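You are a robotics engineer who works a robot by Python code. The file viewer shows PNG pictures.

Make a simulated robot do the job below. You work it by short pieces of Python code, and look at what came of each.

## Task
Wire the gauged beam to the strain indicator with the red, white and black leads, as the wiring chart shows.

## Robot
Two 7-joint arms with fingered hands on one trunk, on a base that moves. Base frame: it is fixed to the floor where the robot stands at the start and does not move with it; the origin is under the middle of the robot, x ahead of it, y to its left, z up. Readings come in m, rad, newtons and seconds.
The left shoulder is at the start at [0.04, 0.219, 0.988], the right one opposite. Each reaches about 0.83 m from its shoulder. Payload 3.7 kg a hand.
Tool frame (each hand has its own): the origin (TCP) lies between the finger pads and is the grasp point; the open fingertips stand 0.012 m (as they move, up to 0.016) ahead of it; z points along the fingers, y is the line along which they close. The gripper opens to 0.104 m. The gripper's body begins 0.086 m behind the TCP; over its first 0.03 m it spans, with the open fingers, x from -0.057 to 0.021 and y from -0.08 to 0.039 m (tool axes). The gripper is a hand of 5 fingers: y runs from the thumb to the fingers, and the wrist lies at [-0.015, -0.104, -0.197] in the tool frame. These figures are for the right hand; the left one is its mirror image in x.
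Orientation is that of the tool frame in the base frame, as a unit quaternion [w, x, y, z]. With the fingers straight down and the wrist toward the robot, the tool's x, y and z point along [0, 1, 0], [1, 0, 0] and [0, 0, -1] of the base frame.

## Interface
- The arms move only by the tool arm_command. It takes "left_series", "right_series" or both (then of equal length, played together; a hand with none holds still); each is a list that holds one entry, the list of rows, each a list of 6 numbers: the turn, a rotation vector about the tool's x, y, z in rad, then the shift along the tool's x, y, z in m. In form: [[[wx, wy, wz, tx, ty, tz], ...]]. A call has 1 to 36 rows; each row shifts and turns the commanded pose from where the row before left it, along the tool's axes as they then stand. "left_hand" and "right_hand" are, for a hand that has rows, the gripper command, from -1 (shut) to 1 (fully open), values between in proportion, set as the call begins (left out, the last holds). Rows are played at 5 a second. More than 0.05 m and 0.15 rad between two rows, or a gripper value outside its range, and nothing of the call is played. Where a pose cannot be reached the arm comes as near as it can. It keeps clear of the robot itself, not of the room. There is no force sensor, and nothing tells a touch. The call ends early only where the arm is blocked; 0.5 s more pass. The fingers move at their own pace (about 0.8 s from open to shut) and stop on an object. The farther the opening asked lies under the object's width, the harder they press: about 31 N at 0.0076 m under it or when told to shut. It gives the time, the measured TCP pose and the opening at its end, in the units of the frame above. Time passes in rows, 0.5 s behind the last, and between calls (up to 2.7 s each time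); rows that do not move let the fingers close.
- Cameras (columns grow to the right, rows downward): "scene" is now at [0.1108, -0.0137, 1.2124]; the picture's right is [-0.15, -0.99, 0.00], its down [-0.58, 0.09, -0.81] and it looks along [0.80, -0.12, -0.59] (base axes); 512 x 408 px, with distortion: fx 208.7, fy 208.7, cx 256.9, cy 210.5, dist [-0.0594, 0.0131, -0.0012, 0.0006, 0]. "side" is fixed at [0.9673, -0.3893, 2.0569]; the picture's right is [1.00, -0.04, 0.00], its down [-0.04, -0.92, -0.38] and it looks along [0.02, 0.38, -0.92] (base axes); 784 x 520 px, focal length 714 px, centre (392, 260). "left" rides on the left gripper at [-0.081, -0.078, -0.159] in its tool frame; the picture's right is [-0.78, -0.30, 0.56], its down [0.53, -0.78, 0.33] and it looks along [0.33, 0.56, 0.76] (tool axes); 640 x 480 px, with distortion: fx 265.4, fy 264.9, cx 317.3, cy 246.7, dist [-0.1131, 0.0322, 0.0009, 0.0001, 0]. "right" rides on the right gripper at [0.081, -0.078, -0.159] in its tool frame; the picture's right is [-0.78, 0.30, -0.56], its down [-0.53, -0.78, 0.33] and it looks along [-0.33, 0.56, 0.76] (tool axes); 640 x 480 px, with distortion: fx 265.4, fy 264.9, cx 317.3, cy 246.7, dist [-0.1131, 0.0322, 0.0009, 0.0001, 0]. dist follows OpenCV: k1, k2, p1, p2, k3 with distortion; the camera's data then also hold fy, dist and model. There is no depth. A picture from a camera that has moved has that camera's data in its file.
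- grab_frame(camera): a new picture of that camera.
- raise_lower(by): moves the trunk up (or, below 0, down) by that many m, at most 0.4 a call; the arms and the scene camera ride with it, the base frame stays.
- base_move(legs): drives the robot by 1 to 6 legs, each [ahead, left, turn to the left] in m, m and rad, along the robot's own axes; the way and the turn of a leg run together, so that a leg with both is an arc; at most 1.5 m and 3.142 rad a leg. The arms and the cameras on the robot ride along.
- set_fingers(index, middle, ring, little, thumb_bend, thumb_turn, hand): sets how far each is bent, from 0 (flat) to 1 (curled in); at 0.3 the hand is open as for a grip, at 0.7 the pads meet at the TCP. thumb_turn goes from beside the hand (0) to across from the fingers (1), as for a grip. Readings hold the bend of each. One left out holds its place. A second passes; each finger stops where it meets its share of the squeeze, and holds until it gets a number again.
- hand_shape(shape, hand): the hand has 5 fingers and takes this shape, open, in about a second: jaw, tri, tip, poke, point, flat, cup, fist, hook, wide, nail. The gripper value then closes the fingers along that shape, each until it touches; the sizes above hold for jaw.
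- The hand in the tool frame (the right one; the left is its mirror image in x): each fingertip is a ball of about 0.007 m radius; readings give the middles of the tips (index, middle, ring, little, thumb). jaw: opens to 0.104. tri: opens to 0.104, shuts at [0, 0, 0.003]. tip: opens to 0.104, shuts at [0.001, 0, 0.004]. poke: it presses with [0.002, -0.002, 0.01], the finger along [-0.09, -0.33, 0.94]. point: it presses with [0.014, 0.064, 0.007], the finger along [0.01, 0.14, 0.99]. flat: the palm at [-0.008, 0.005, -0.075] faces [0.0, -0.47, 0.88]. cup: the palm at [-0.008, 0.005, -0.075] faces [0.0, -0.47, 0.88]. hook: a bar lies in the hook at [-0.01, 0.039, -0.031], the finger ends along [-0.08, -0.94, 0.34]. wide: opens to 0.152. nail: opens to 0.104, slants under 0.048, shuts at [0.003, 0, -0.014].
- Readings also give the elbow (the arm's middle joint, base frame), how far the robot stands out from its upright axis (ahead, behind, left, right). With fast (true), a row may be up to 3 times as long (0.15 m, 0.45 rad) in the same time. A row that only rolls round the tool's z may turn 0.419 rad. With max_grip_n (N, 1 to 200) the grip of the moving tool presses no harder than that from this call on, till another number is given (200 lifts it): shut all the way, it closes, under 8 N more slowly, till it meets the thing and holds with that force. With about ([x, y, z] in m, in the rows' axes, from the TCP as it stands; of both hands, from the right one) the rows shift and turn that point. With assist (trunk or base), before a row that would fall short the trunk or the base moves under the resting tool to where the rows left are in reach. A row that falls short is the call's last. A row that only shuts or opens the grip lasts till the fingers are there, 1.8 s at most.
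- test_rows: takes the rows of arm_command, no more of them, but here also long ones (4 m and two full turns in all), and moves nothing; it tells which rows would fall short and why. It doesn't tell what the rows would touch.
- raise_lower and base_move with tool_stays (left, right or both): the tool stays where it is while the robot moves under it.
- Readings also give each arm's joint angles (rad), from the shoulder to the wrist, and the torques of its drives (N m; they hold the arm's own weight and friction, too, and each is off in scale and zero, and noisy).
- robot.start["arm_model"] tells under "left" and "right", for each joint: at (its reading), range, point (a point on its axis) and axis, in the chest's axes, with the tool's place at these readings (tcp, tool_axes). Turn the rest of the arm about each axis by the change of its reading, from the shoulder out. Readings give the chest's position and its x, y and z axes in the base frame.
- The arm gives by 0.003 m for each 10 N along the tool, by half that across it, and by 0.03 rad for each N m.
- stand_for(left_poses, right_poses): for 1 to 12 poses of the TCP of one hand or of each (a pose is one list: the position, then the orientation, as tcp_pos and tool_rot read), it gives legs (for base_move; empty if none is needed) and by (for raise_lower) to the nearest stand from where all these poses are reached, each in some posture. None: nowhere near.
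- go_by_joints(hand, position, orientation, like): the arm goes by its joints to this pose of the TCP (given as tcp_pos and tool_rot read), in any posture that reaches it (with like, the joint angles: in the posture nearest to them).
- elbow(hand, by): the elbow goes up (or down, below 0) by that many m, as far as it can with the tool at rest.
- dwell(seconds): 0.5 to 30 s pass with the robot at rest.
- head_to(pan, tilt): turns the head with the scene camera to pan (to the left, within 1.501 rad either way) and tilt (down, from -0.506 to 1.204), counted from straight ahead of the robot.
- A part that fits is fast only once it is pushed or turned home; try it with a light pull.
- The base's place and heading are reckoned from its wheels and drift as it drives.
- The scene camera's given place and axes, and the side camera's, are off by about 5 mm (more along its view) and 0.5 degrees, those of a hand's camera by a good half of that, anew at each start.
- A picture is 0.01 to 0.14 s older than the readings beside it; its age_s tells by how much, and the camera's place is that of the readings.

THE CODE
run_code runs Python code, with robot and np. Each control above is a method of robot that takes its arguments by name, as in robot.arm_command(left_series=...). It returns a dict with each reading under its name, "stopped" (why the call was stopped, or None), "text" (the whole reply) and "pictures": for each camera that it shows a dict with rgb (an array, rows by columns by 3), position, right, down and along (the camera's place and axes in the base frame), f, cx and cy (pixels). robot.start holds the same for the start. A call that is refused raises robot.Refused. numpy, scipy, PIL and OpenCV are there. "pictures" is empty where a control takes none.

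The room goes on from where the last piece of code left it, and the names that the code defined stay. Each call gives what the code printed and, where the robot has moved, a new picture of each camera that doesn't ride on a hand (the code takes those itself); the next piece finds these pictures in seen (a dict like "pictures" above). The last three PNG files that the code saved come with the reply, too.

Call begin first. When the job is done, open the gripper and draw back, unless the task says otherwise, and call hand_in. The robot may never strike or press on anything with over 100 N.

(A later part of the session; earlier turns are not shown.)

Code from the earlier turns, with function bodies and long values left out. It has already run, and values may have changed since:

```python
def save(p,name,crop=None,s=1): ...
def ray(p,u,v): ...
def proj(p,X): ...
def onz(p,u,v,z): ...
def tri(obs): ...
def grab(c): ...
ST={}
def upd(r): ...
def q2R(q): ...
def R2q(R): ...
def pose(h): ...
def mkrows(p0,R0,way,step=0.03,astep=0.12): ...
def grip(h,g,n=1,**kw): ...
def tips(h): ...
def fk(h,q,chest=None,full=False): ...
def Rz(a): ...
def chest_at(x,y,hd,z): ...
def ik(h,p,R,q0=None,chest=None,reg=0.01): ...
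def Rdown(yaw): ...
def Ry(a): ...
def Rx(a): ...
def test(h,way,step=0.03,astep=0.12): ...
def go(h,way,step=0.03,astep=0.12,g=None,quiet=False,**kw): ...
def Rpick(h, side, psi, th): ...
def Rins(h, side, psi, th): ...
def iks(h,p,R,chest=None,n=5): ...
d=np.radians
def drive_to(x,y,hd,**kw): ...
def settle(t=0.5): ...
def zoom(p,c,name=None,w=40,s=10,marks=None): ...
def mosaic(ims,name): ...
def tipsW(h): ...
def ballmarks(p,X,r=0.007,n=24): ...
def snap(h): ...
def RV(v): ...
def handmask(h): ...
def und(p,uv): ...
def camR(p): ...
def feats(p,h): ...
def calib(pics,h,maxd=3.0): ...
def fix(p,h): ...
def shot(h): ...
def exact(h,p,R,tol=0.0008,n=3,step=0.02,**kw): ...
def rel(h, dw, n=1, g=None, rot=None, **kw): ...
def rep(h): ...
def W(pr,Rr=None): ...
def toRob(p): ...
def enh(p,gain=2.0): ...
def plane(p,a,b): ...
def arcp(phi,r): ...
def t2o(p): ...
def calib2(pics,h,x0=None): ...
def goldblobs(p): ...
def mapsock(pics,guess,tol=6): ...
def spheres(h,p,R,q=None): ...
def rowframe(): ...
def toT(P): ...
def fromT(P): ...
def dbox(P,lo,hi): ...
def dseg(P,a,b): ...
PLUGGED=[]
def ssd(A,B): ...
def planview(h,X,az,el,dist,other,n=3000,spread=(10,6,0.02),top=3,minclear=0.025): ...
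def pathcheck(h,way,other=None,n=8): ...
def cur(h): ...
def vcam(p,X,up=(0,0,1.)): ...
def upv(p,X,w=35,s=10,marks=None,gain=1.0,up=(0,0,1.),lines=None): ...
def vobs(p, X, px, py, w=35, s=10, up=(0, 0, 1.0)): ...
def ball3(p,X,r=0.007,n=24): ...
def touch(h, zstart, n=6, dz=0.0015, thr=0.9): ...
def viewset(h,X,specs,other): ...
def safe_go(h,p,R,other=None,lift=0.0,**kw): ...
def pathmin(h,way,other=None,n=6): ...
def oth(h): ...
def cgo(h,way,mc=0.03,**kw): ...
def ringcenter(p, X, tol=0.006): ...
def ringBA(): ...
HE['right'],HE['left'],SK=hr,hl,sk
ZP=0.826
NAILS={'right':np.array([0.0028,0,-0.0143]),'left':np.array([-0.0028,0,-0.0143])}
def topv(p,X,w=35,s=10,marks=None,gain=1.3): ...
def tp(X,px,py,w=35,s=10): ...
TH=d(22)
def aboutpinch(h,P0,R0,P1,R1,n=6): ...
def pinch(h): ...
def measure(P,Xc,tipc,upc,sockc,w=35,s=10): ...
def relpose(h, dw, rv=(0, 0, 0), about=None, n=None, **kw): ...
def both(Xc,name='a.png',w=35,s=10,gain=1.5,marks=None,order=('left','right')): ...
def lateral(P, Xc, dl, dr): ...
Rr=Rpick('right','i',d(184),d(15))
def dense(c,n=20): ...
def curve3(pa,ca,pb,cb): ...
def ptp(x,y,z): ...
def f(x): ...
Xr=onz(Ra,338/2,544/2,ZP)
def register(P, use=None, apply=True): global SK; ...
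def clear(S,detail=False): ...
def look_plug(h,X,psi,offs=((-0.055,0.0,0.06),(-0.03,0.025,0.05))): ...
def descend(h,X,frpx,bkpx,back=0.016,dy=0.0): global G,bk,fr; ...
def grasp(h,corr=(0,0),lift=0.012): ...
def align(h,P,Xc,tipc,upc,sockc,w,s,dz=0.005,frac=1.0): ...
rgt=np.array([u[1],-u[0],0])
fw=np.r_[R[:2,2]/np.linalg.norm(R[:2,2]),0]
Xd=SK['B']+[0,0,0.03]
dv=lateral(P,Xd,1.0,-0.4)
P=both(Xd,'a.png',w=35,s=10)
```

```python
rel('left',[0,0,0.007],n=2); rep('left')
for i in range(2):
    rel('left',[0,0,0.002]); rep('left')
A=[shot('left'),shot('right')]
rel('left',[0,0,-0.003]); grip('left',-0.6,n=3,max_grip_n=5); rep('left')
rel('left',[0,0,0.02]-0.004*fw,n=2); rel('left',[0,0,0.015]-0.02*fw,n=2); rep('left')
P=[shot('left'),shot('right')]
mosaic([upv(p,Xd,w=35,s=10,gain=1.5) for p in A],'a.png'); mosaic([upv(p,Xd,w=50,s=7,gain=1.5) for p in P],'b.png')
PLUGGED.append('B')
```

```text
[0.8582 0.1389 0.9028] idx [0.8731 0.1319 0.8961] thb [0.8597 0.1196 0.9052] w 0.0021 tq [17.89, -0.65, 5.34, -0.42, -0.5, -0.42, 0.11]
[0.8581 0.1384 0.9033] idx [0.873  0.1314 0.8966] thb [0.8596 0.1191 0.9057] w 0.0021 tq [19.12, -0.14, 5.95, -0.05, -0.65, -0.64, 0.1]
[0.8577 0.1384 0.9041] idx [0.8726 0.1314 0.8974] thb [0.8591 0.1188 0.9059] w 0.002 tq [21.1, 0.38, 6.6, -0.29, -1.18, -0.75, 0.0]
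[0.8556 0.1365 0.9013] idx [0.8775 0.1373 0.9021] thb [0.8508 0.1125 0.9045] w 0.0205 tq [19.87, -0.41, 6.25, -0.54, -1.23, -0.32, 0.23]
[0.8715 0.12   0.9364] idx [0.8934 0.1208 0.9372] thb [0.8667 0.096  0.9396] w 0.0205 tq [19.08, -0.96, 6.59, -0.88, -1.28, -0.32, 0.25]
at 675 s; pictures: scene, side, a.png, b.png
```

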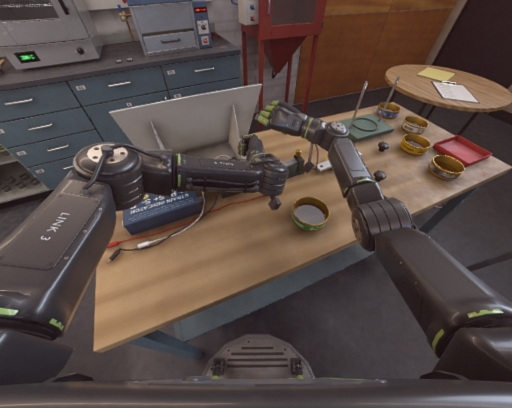

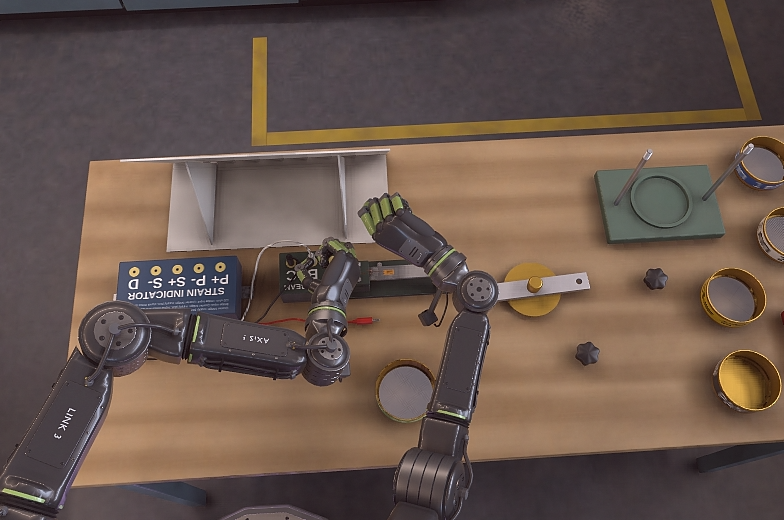

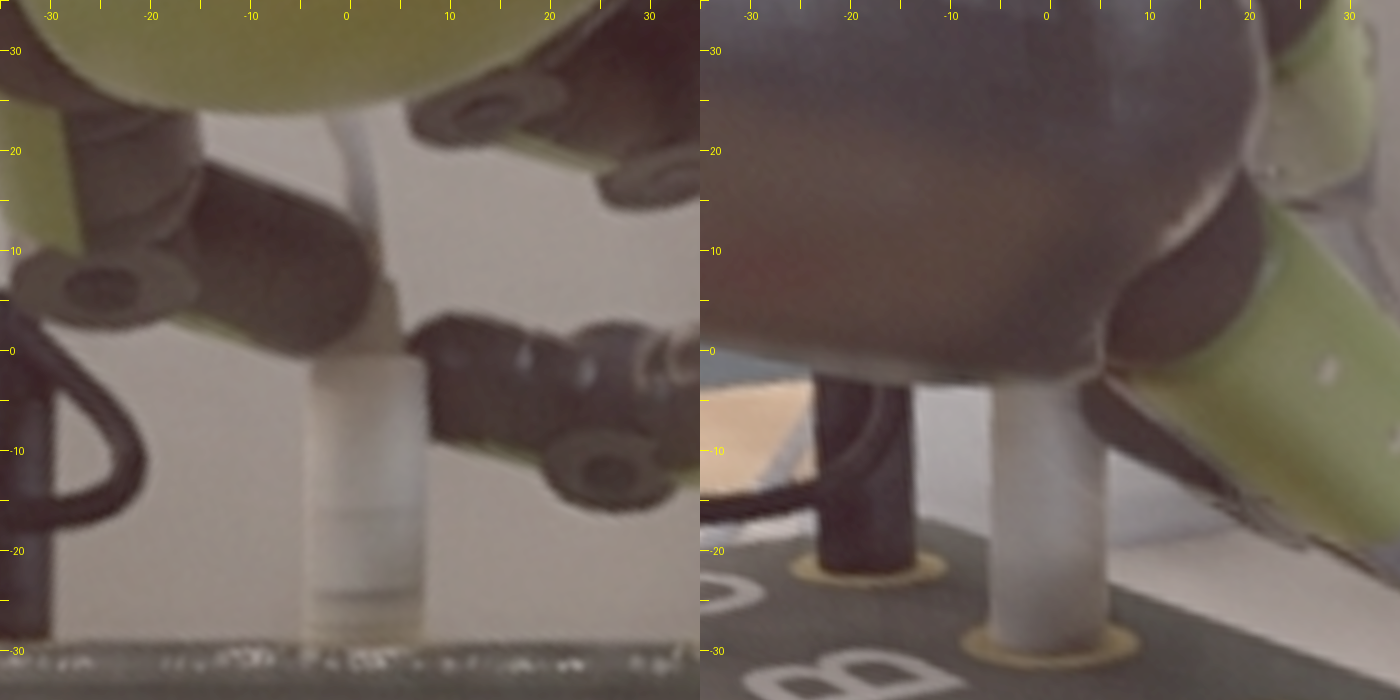

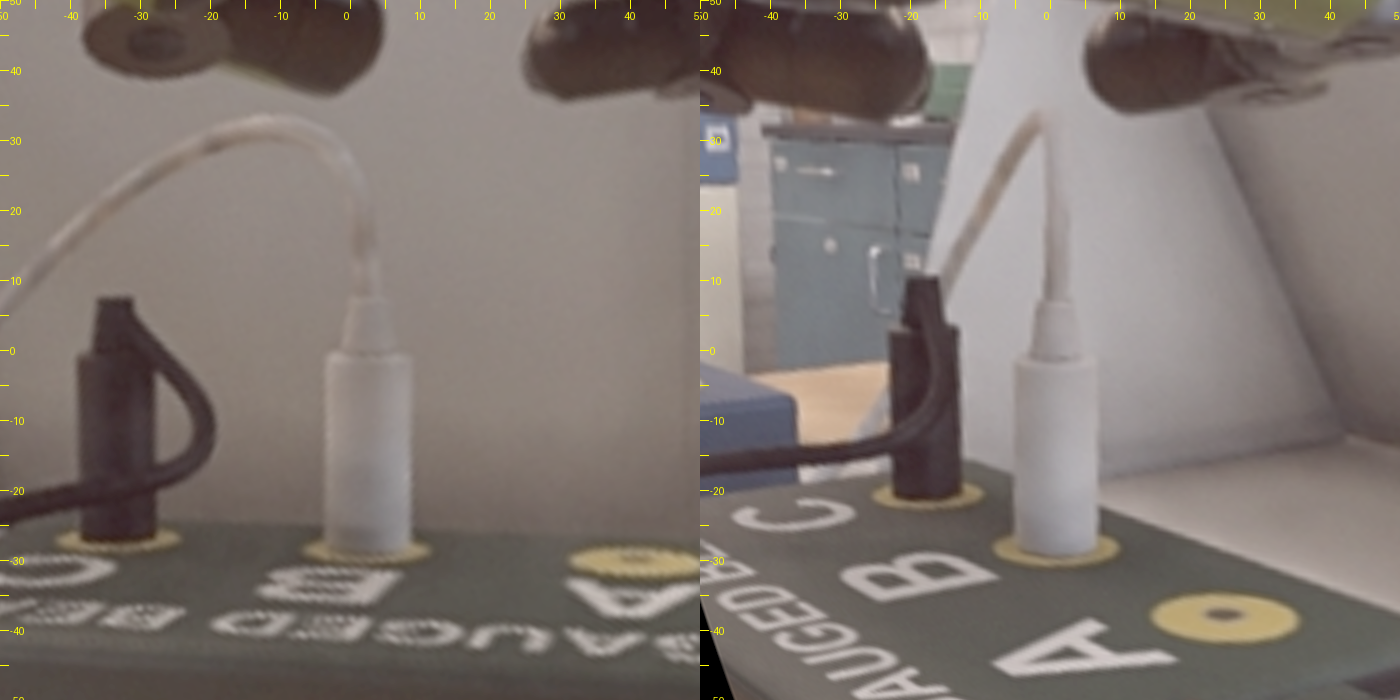

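```python
VIEWB=pose('right'); QVB=list(ST['right_joint angles'])
p,R=pose('right'); print(p,Rr)
way=[(p+[0.04,-0.01,0.04],R),(np.array([1.25,-0.02,1.05]),Rr)]
print(pathmin('right',way,oth('right')))
ok=cgo('right',way,mc=0.02,quiet=True); rep('right')
print(Xr)
R=Rpick('left','i',d(4),TH); print(R)
p0,R0=pose('left')
X=np.r_[Xr[:2],ZP]
way=[(p0+[0.01,-0.03,0.04],R0)]+aboutpinch('left',pinch('left')+[0.01,-0.03,0.04],R0,X+[-0.05,-0.02,0.13],R)
print(pathmin('left',way,oth('left')))
```

```text
[0.9901 0.1897 0.9943] [[-0.9636 -0.0698 -0.2582]
 [-0.0674  0.9976 -0.0181]
 [ 0.2588  0.     -0.9659]]
(0.05744931428140186, 0.037857120507602544, np.float64(0.000255931411862489))
[ 1.2498 -0.0171  1.0473] idx [ 1.249  -0.002   1.0605] thb [ 1.2516 -0.0331  1.0625] w 0.0156 tq [17.77, 0.07, 3.51, 1.65, 0.39, 1.0, 0.0]
[0.9593 0.0324 0.826 ]
[[-0.9249 -0.0698  0.3737]
 [-0.0647  0.9976  0.0261]
 [-0.3746  0.     -0.9272]]
(0.040600741532250184, 0.21294574895657659, np.float64(5.870673292116529e-06))
at 680 s; pictures: scene, side
```

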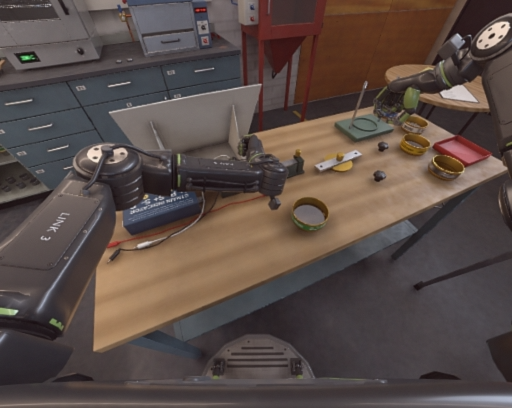

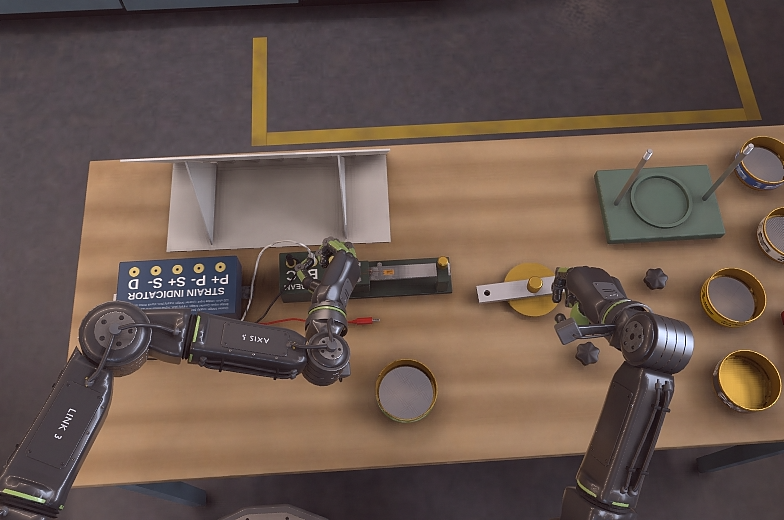

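```python
cgo('left',way,quiet=True); grip('left',-0.62,max_grip_n=5)
P=look_plug('left',X,d(4),offs=((-0.055,-0.01,0.07),(-0.03,-0.005,0.055)))
rep('left')
```

```text
[0.9332 0.0242 0.868 ] idx [0.9305 0.0414 0.8814] thb [0.9308 0.0061 0.8832] w 0.0204 tq [17.35, -1.27, 6.12, 2.48, -0.75, 0.29, 0.09]
at 688 s; pictures: scene, side, a.png, b.png
```

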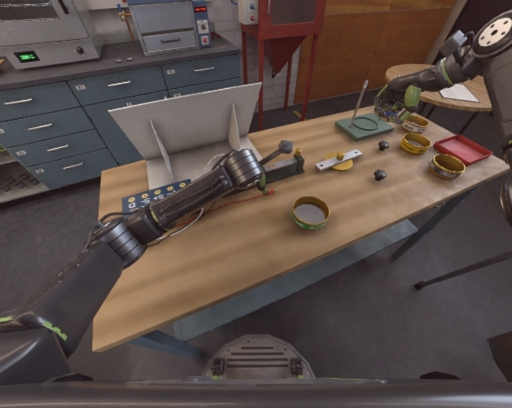

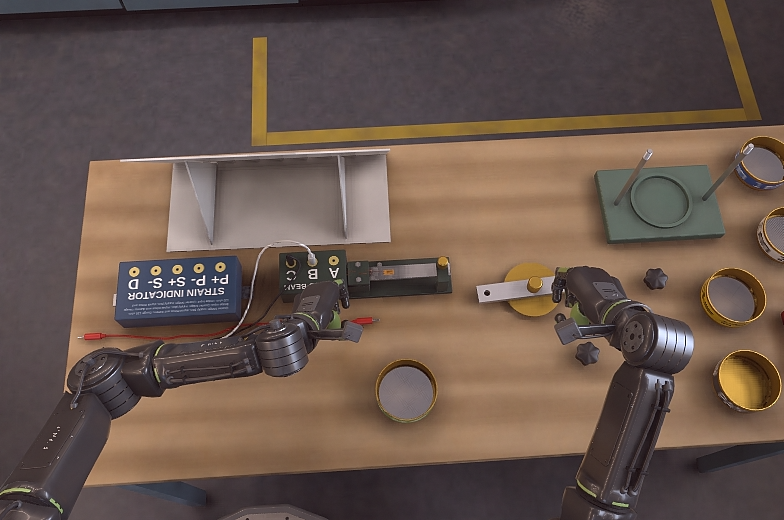

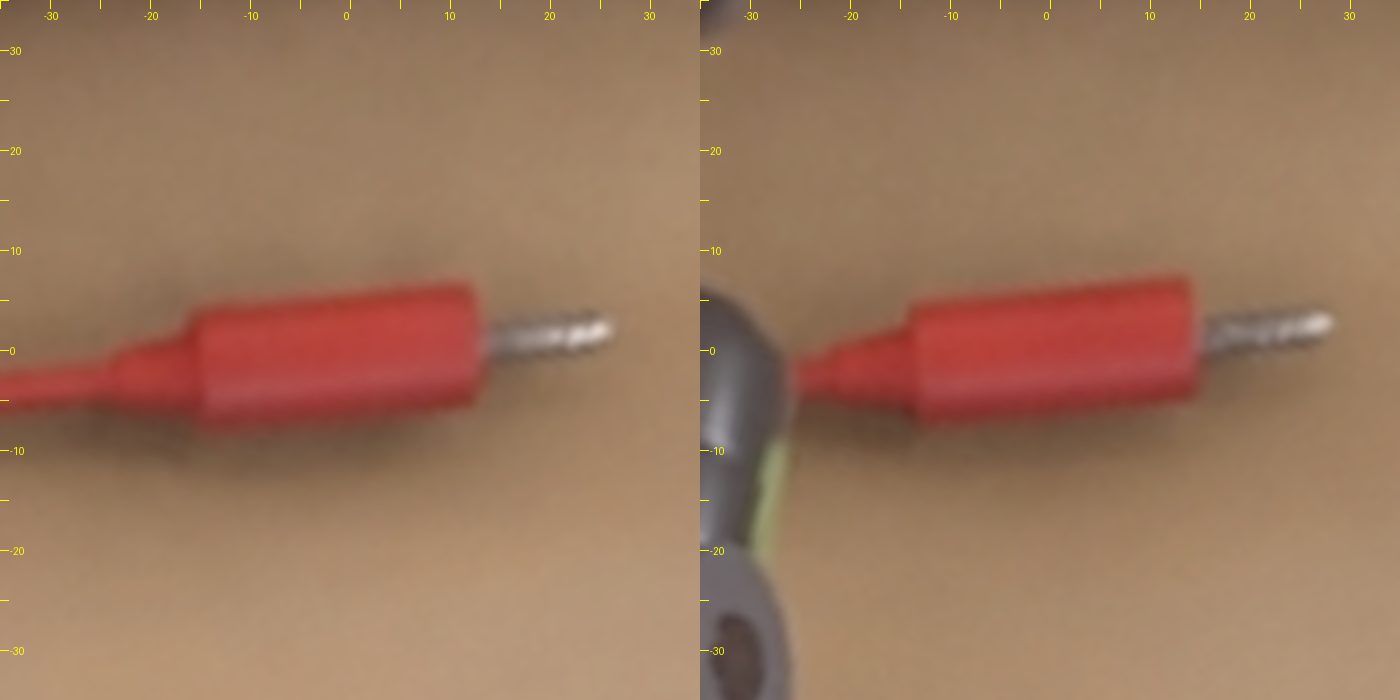

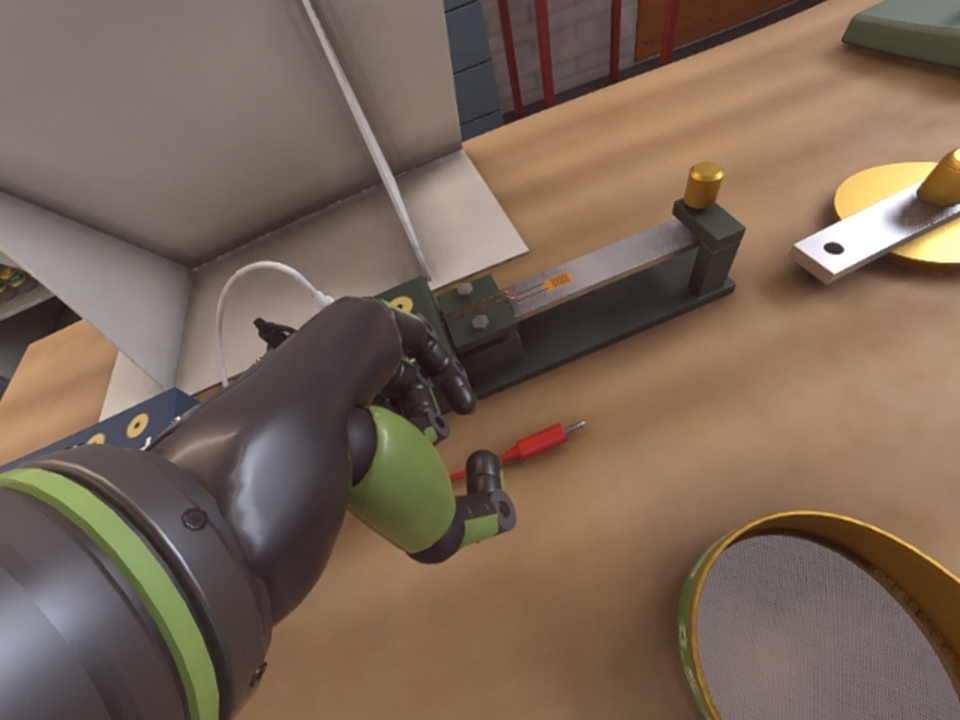

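```python
fr=tp(X,489,340); bk=tp(X,204,366); an=(fr-bk)/np.linalg.norm(fr-bk); psi=np.arctan2(an[1],an[0]); R=Rpick('left','i',psi,TH); G=fr-0.016*an
S_=spheres('left',np.r_[G[:2],0.8285]-R@NAILS['left'],R); print(G,np.degrees(psi),clear(S_,True))
print(np.round(S_,3))
```

```text
[0.9573 0.0319 0.826 ] 5.212554746900167 {'beam': (-0.0, 3), 'table': (-0.0, 0), 'sieve': (0.053, 8), 'plugB': (0.06, 10)}
[[ 0.956  0.05   0.828  0.008]
 [ 0.959  0.014  0.828  0.008]
 [ 0.952  0.068  0.836  0.009]
 [ 0.944  0.076  0.861  0.01 ]
 [ 0.935  0.06   0.891  0.016]
 [ 0.934  0.045  0.847  0.012]
 [ 0.916  0.046  0.845  0.013]
 [ 0.898  0.042  0.844  0.012]
 [ 0.959 -0.01   0.833  0.01 ]
 [ 0.942 -0.015  0.87   0.018]
 [ 0.91   0.033  0.891  0.04 ]
 [ 0.904 -0.003  0.914  0.04 ]
 [ 0.898 -0.034  0.943  0.045]
 [ 0.882 -0.079  0.991  0.055]
 [ 0.984 -0.052  1.004  0.032]
 [ 0.943 -0.05   0.982  0.018]]
at 688 s; pictures: none, as the robot has not moved
```

```python
grip('left',-0.65,n=2,max_grip_n=5)
p=descend('left',X,(489,340),(204,366),back=0.016,dy=-0.002); rep('left')
```

```text
G [0.9574 0.0299 0.826 ] 5.212554746900167 {'table': (-0.0, 0), 'beam': (0.002, 3), 'sieve': (0.051, 8), 'plugB': (0.062, 10)}
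err [-0.0631  0.4049  0.6939]
[0.9602 0.0306 0.8264] idx [0.9566 0.0463 0.8412] thb [0.9575 0.0133 0.8413] w 0.0182 tq [17.19, -1.1, 5.95, 2.66, -1.07, 0.14, 0.22]
at 691 s; pictures: scene, side, a.png, b.png
```

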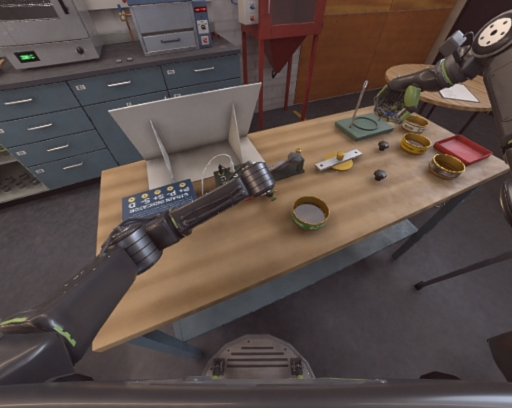

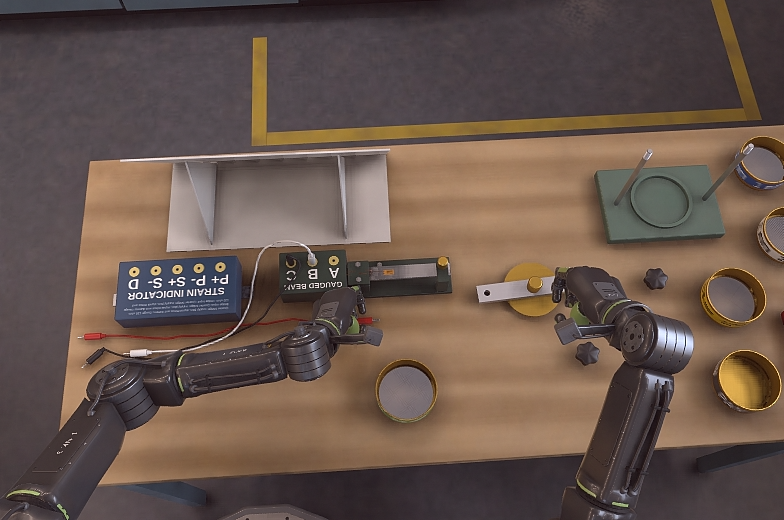

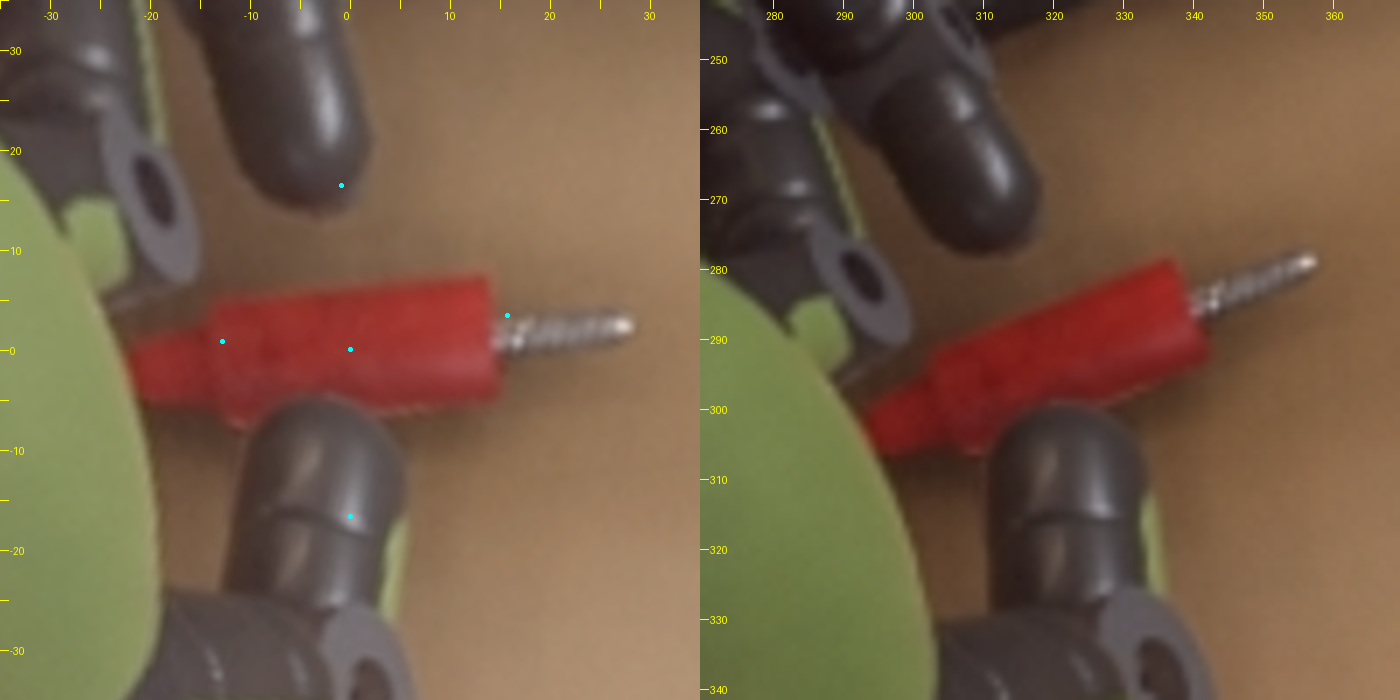

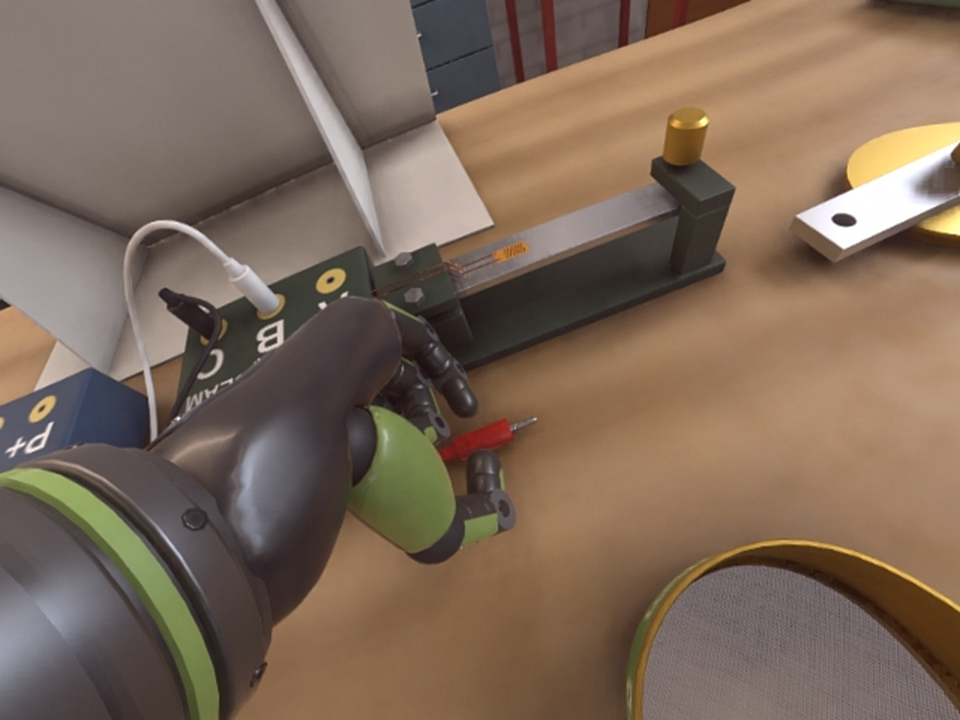

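```python
grasp('left',(-1.5,0.3))
```

```text
z 0.8329 tq 17.09
  z 0.8304 tq 17.22
  z 0.8278 tq 16.61
[0.9579 0.0315 0.8136] idx [0.9548 0.0412 0.8272] thb [0.9563 0.0179 0.8298] w 0.0082 tq [16.42, -2.18, 5.39, 3.17, -0.51, 0.17, 0.11]
[0.9589 0.0311 0.8247] idx [0.9558 0.0408 0.8382] thb [0.957  0.0179 0.8405] w 0.0078 tq [18.04, -1.42, 5.55, 2.81, -0.76, 0.18, 0.07]
at 697 s; pictures: scene, side, a.png
```

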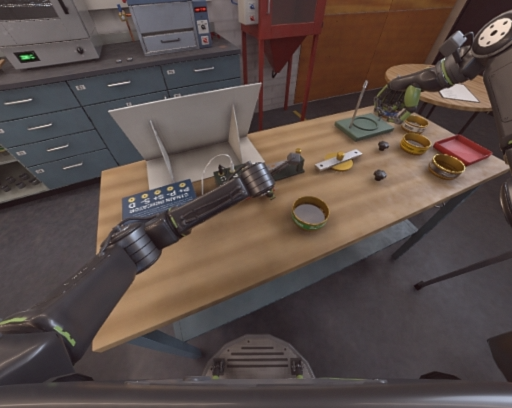

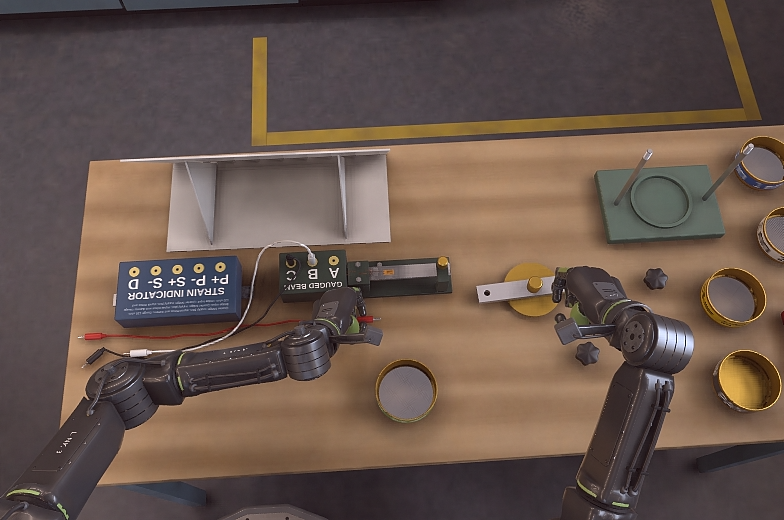

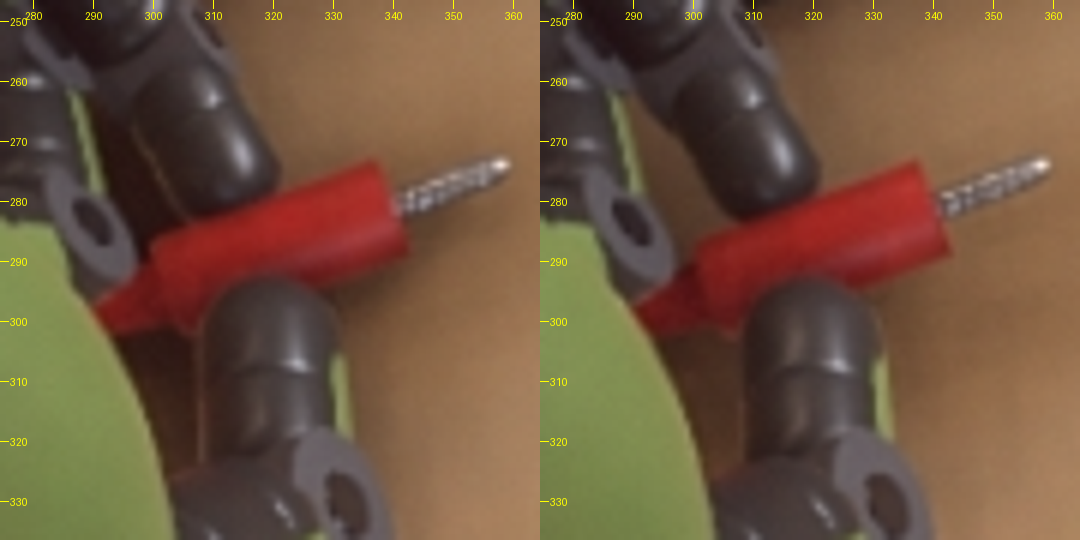

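```python
p0,R0=pose('left'); N0=pinch('left')
Ri=Rins('left','i',d(130),TH)
P1=N0+[-0.012,-0.012,0.05]; P2=np.array([0.925,0.05,0.965]); P3=SK['A']+[0,0,0.08]
way=[(P1-R0@NAILS['left'],R0)]+aboutpinch('left',P1,R0,P2,Ri,n=8)+[(P3-Ri@NAILS['left'],Ri)]
print(pathmin('left',way[:1],oth('left')),pathmin('left',way,oth('left')))
for pp,RR in way: print(clear(spheres('left',pp,RR),True))
for ps in (120,130,140):
    R_=Rins('left','i',d(ps),TH); print(ps,clear(spheres('left',SK['A']+[0,0,0.027]-R_@NAILS['left'],R_),True))
```

```text
(0.004843814270297326, 0.23543888489128842, np.float64(4.123829948098527e-06)) (0.004843814270297326, 0.20244410397406218, np.float64(7.316444363881305e-06))
{'beam': (0.028, 2), 'table': (0.06, 0), 'sieve': (0.063, 8), 'plugB': (0.077, 10)}
{'beam': (0.038, 2), 'table': (0.068, 1), 'sieve': (0.072, 8), 'plugB': (0.079, 7)}
{'beam': (0.047, 0), 'table': (0.076, 8), 'plugB': (0.082, 7), 'sieve': (0.082, 8)}
{'beam': (0.053, 0), 'table': (0.084, 8), 'plugB': (0.09, 7), 'sieve': (0.093, 8)}
{'beam': (0.06, 0), 'table': (0.093, 8), 'plugB': (0.099, 0), 'sieve': (0.105, 8)}
{'beam': (0.067, 0), 'plugB': (0.1, 0), 'table': (0.102, 8), 'sieve': (0.11, 14)}
{'beam': (0.074, 0), 'sieve': (0.09, 14), 'plugB': (0.101, 0), 'table': (0.113, 8)}
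{'sieve': (0.072, 14), 'beam': (0.082, 0), 'plugB': (0.103, 0), 'table': (0.109, 14)}
{'sieve': (0.059, 14), 'beam': (0.089, 0), 'table': (0.094, 14), 'plugB': (0.104, 0)}
{'plugB': (0.04, 1), 'sieve': (0.052, 14), 'plugC': (0.056, 8), 'beam': (0.071, 0)}
120 {'plugB': (0.006, 8), 'beam': (0.018, 0), 'table': (0.025, 14), 'plugC': (0.03, 8)}
130 {'plugB': (0.012, 1), 'sieve': (0.015, 14), 'beam': (0.019, 0), 'table': (0.025, 14)}
140 {'sieve': (-0.004, 14), 'plugB': (0.015, 1), 'beam': (0.019, 0), 'table': (0.025, 14)}
at 697 s; pictures: none, as the robot has not moved
```

```python
Ri=Rins('left','i',d(127),TH)
way=[(P1-R0@NAILS['left'],R0)]+aboutpinch('left',P1,R0,P2,Ri,n=8)
go('left',way[:1],step=0.01,quiet=True); A=shot('left')
go('left',way[1:],step=0.015,astep=0.08,quiet=True); B=shot('left'); rep('left')
P3=SK['A']+[0,0,0.06]
go('left',[(SK['A']+[0.003,-0.003,0.09]-Ri@NAILS['left'],Ri),(P3-Ri@NAILS['left'],Ri)],step=0.012,quiet=True); settle(); C=shot('left'); rep('left')
mosaic([zoom(enh(p,1.1),(320,292),w=45,s=5) for p in (A,B,C)],'a.png'); save(C,'b.png',s=1.5)
SL=spheres('left',SK['A']+[0,0,0.03]-Ri@NAILS['left'],Ri,ik('left',SK['A']+[0,0,0.03]-Ri@NAILS['left'],Ri)[0])
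SL=np.vstack([SL,oth('right')])
V=planview('right',SK['A']+[0,0,0.01],-22,13,0.22,SL,n=14000,spread=(10,3,0.03),minclear=0.022)
```

```text
[0.9164 0.0617 0.9609] idx [0.9312 0.057  0.9632] thb [0.9155 0.0413 0.9639] w 0.006 tq [19.02, -0.4, 6.72, -0.84, -1.34, -0.14, 0.22]
[0.8924 0.1412 0.9268] idx [0.9072 0.1365 0.9292] thb [0.891  0.1218 0.9307] w 0.0059 tq [20.03, -0.79, 6.05, -0.28, -1.18, -0.25, 0.23]
6.0 (-35, 15, 0.183, 184, 112) [0.9999 0.2169 0.9352] [ 1.22  0.01 -0.37  0.33  1.78 -0.88 -2.29] {'knob': (0.039, 9), 'brace': (0.055, 2), 'sieve': (0.057, 14), 'chart': (0.066, 7)} 0.022
7.4 (-32, 12, 0.198, 75, 83) [1.0268 0.206  0.9861] [ 1.13  0.04 -0.11  0.41  1.93 -0.99 -2.53] {'knob': (0.047, 14), 'lid': (0.052, 16), 'sieve': (0.052, 14), 'table': (0.061, 14)} 0.041
7.4 (-34, 11, 0.223, 236, 76) [1.0427 0.1971 0.9335] [ 1.07  0.16 -0.47  0.7   1.66 -0.8  -2.15] {'knob': (0.024, 8), 'sieve': (0.048, 14), 'beam': (0.062, 8), 'lid': (0.068, 14)} 0.028
at 706 s; pictures: scene, side, a.png, b.png
```

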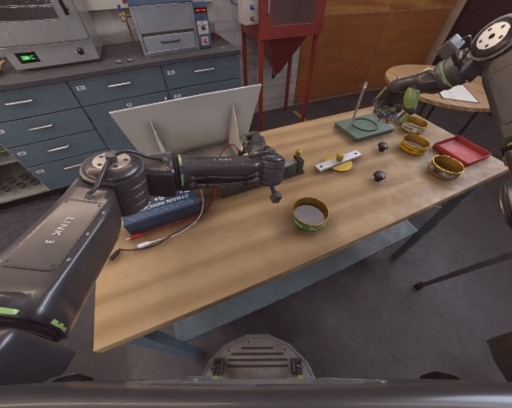

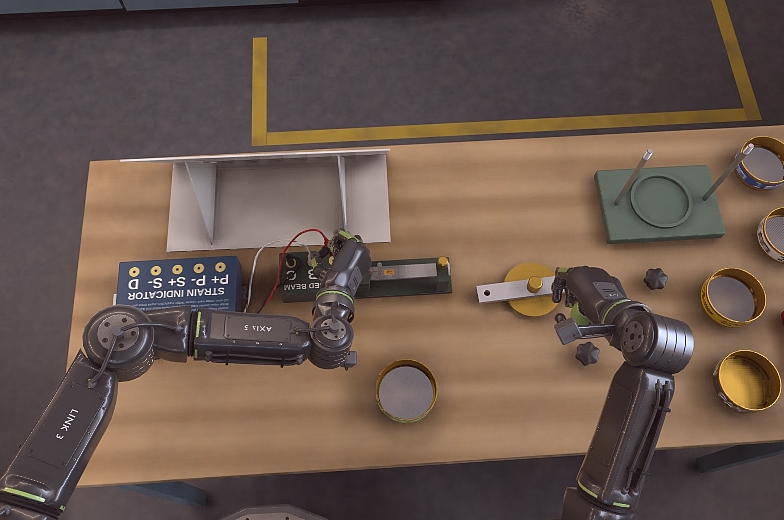

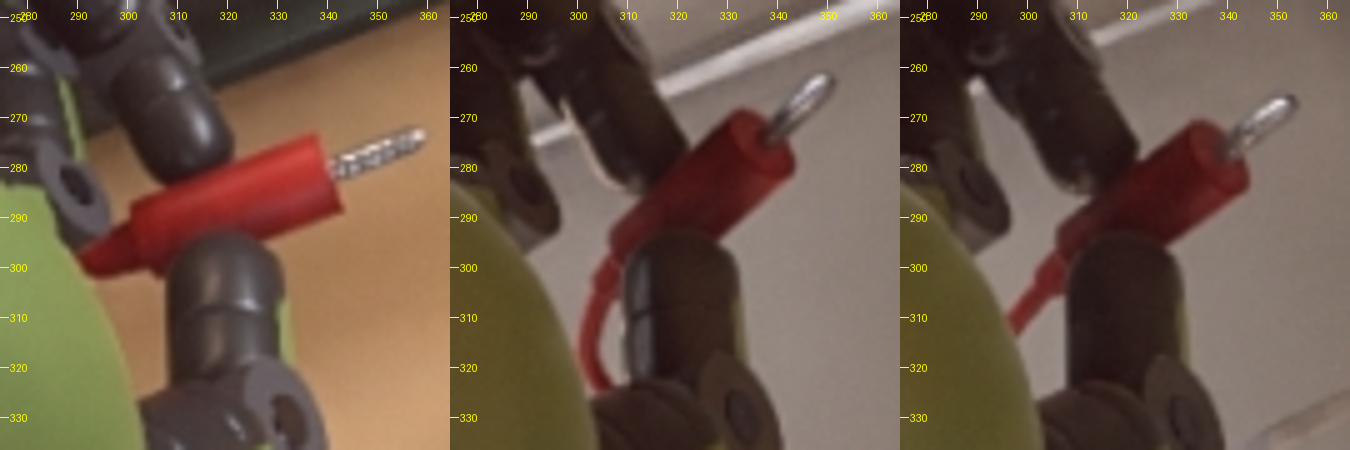

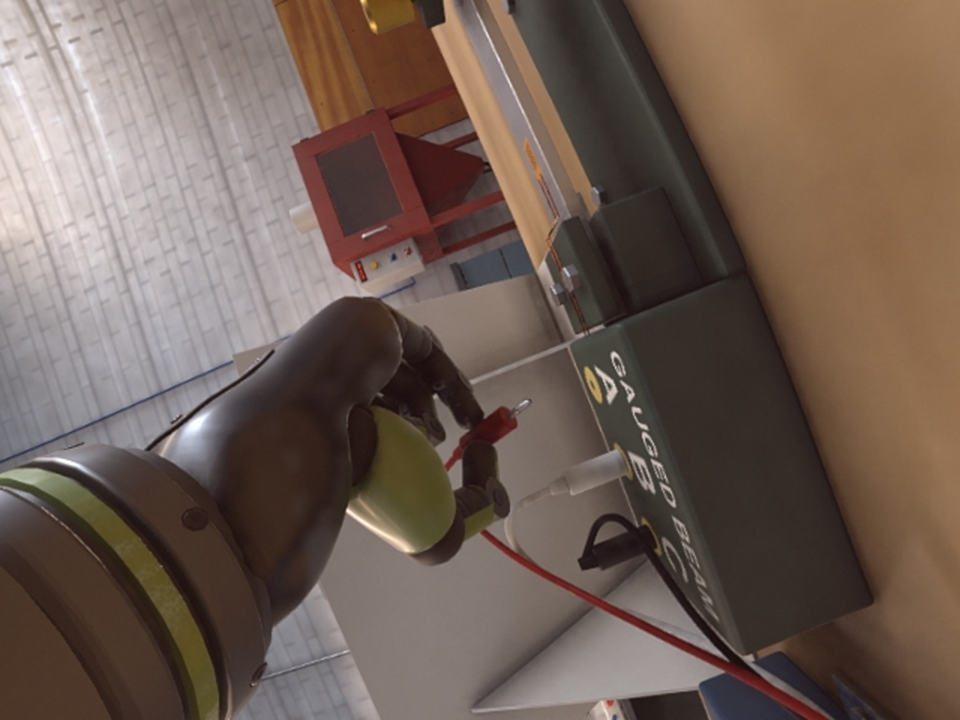

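```python
pv,Rv=V[1]
p,R=pose('right')
way=[(pv+[0.05,-0.01,0.05],Rv),(pv,Rv)]
print(pathmin('right',way,oth('right')))
ok=cgo('right',way,mc=0.02,quiet=True); settle()
Xc=SK['A']+[0,0,0.035]
P=both(Xc,'a.png',w=50,s=7); save(P[1],'b.png',s=1.5); rep('left')
```

```text
(0.046835785071641864, 0.04061439474914646, np.float64(0.0006507773385248343))
[0.8919 0.1413 0.9269] idx [0.9067 0.1366 0.9293] thb [0.8904 0.1219 0.9309] w 0.0059 tq [19.79, -0.31, 6.61, -1.04, -1.24, -0.27, 0.17]
at 711 s; pictures: scene, side, a.png, b.png
```

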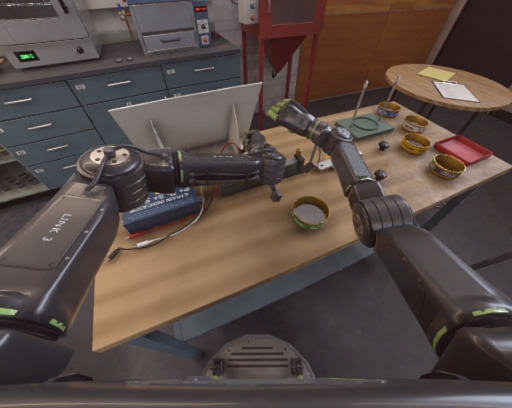

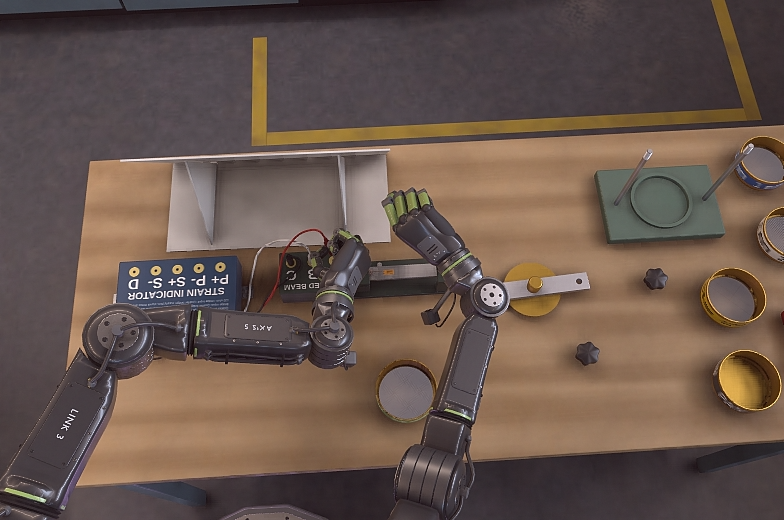

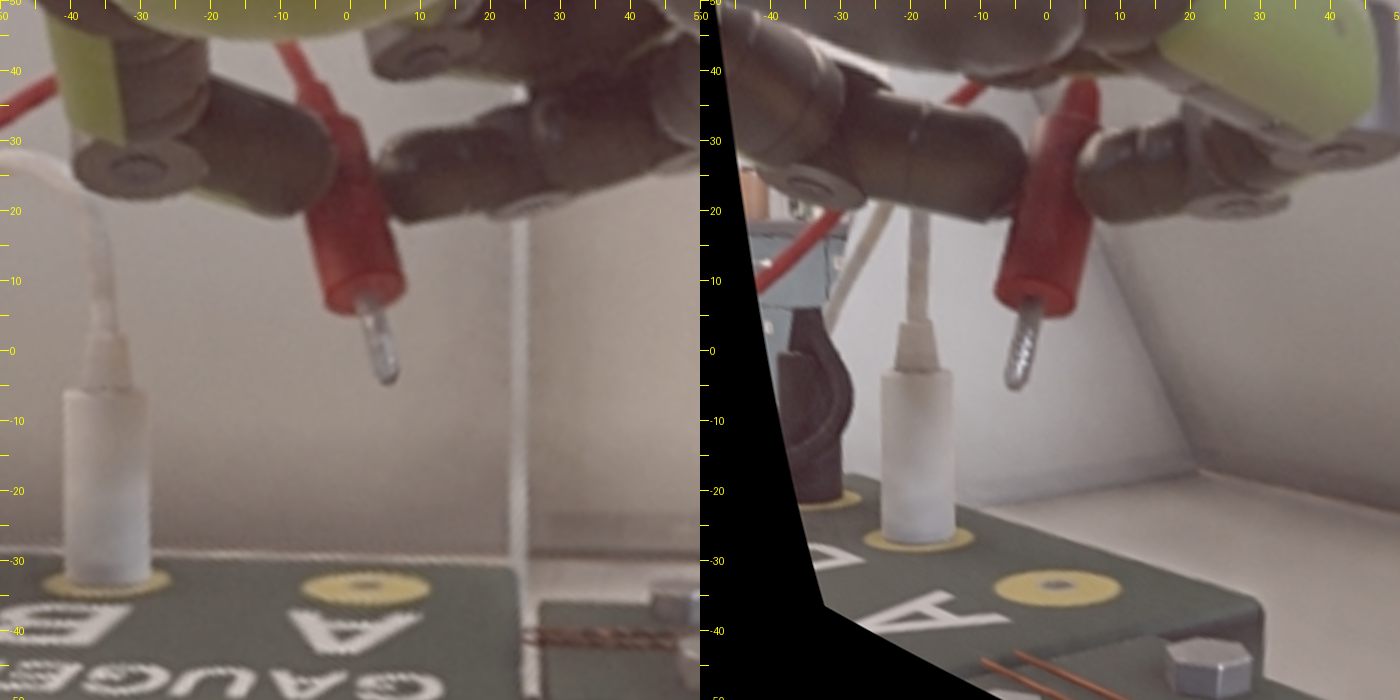

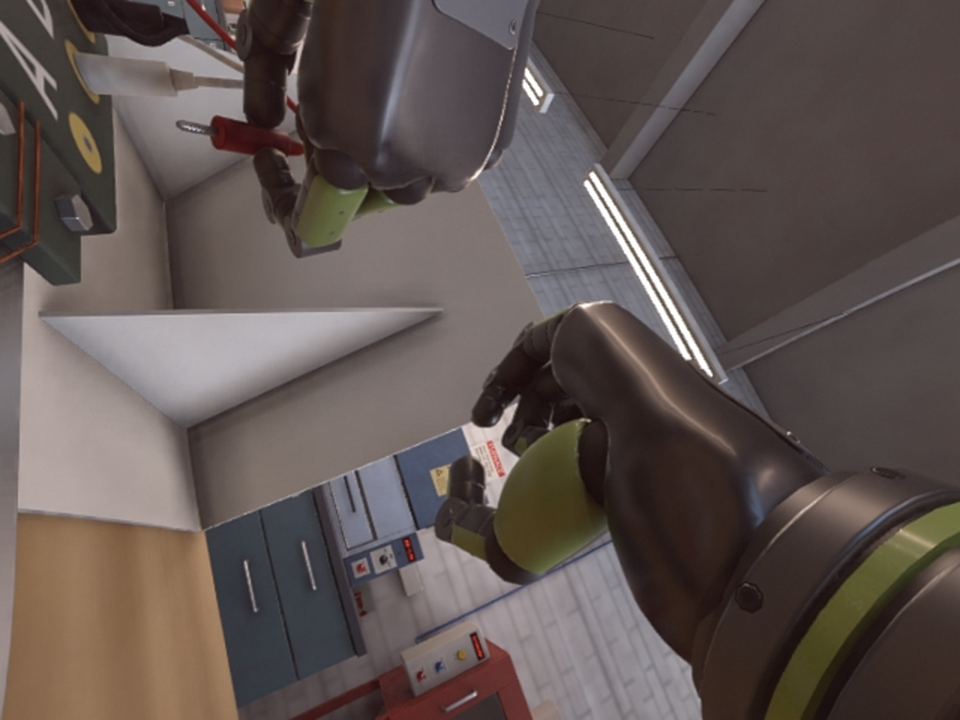

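```python
T,ax,S=measure(P,Xc,[(389,383),(316,388)],[(313,90),(383,90)],[(366,585),(358,585)],w=50,s=7)
p,R=pose('left'); print('azimuth of lean',np.degrees(np.arctan2(ax[1],ax[0])),'axis in tool',R.T@ax,'pinch-T',pinch('left')-T, 'pinch offset from axis',np.cross(ax,np.cross(pinch('left')-T,ax))*1000, (pinch('left')-T)@ax)
```

```text
tip [0.9079 0.1198 0.9004] [0.0, 0.0] sock [0.9028 0.1298 0.8705] [0.0, 0.0] tip-sock mm [ 5.0801 -9.9244 29.8711] axis [-0.3097  0.4223  0.8519] tilt deg 31.578454145993206
azimuth of lean 126.25741014338436 axis in tool [0.9869 0.0055 0.1611] pinch-T [-0.0074  0.01    0.0294] pinch offset from axis [ 2.3247 -3.2966  2.4791] 0.031544323792110245
at 711 s; pictures: none, as the robot has not moved
```

```python
dv=S+[0,0,0.005]-T
p,R=pose('left'); print(clear(spheres('left',p+dv+[0,0,-0.006],R),True))
rel('left',[dv[0],dv[1],-0.008],n=3); rel('left',[0,0,dv[2]+0.008],n=3); settle(); rep('left')
Xc=SK['A']+[0,0,0.02]
P=both(Xc,'a.png',w=35,s=10)
```

```text
{'plugB': (-0.0, 8), 'beam': (0.022, 1), 'plugC': (0.026, 8), 'table': (0.028, 14)}
[0.8859 0.1511 0.9018] idx [0.9007 0.1464 0.9042] thb [0.8844 0.1317 0.9058] w 0.0059 tq [20.74, 0.02, 5.75, -0.87, -1.16, -0.26, 0.21]
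at 714 s; pictures: scene, side, a.png
```

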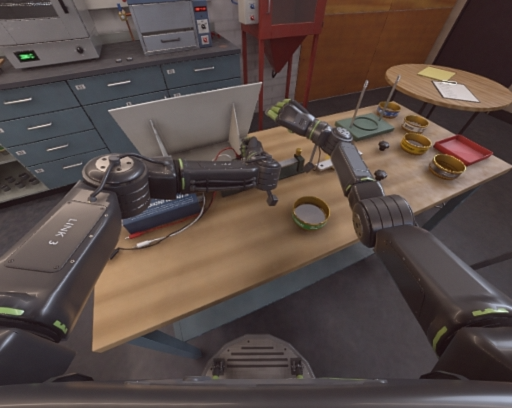

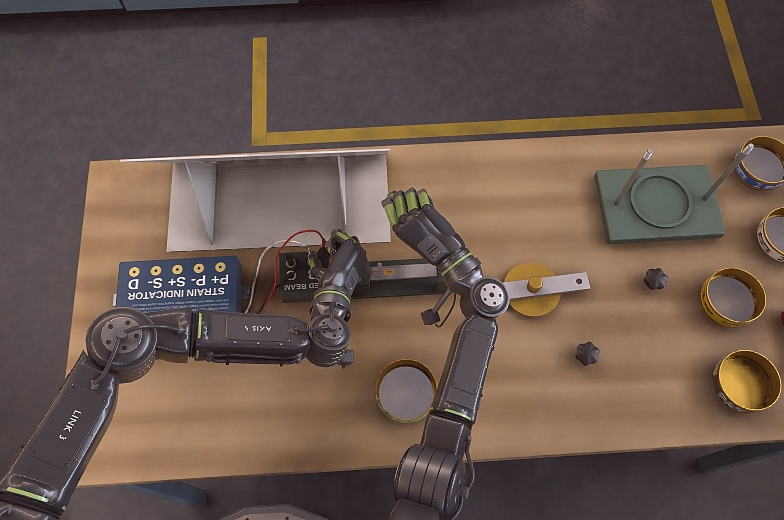

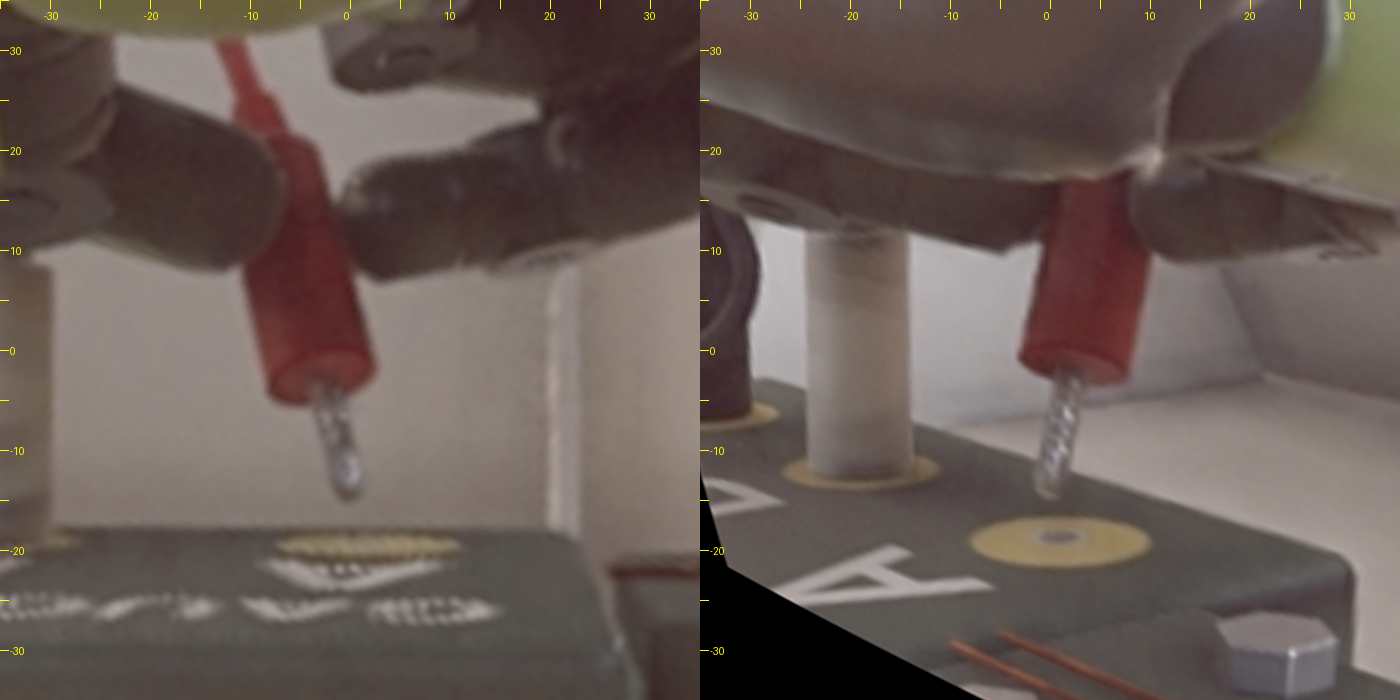

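```python
T,ax,S=measure(P,Xc,[(347,487),(351,484)],[(255,105),(393,200)],[(369,543),(359,538)],w=35,s=10)
dv=lateral(P,Xc,2.2,0.8); print(dv*1000)
relpose('left',dv+[0,0,-0.002],[0,0,d(5)],T); settle(); rep('left')
P=both(Xc,'a.png',w=35,s=10)
p,R=pose('left'); print(clear(spheres('left',p+[0,0,-0.004],R),True))
```

```text
tip [0.9001 0.1302 0.8755] [0.0001, 0.0001] sock [0.9023 0.1298 0.8702] [0.0001, 0.0001] tip-sock mm [-2.2428  0.4182  5.3023] axis [-0.2887  0.3497  0.8913] tilt deg 26.966468439485677
[ 2.3274 -0.5097  0.    ]
[0.8869 0.1503 0.9002] idx [0.902  0.1469 0.9026] thb [0.8872 0.1308 0.9042] w 0.0059 tq [20.4, -0.91, 5.98, -0.72, -1.18, -0.23, 0.24]
{'plugB': (0.003, 8), 'sieve': (0.02, 14), 'beam': (0.022, 1), 'table': (0.029, 14)}
at 715 s; pictures: scene, side, a.png
```

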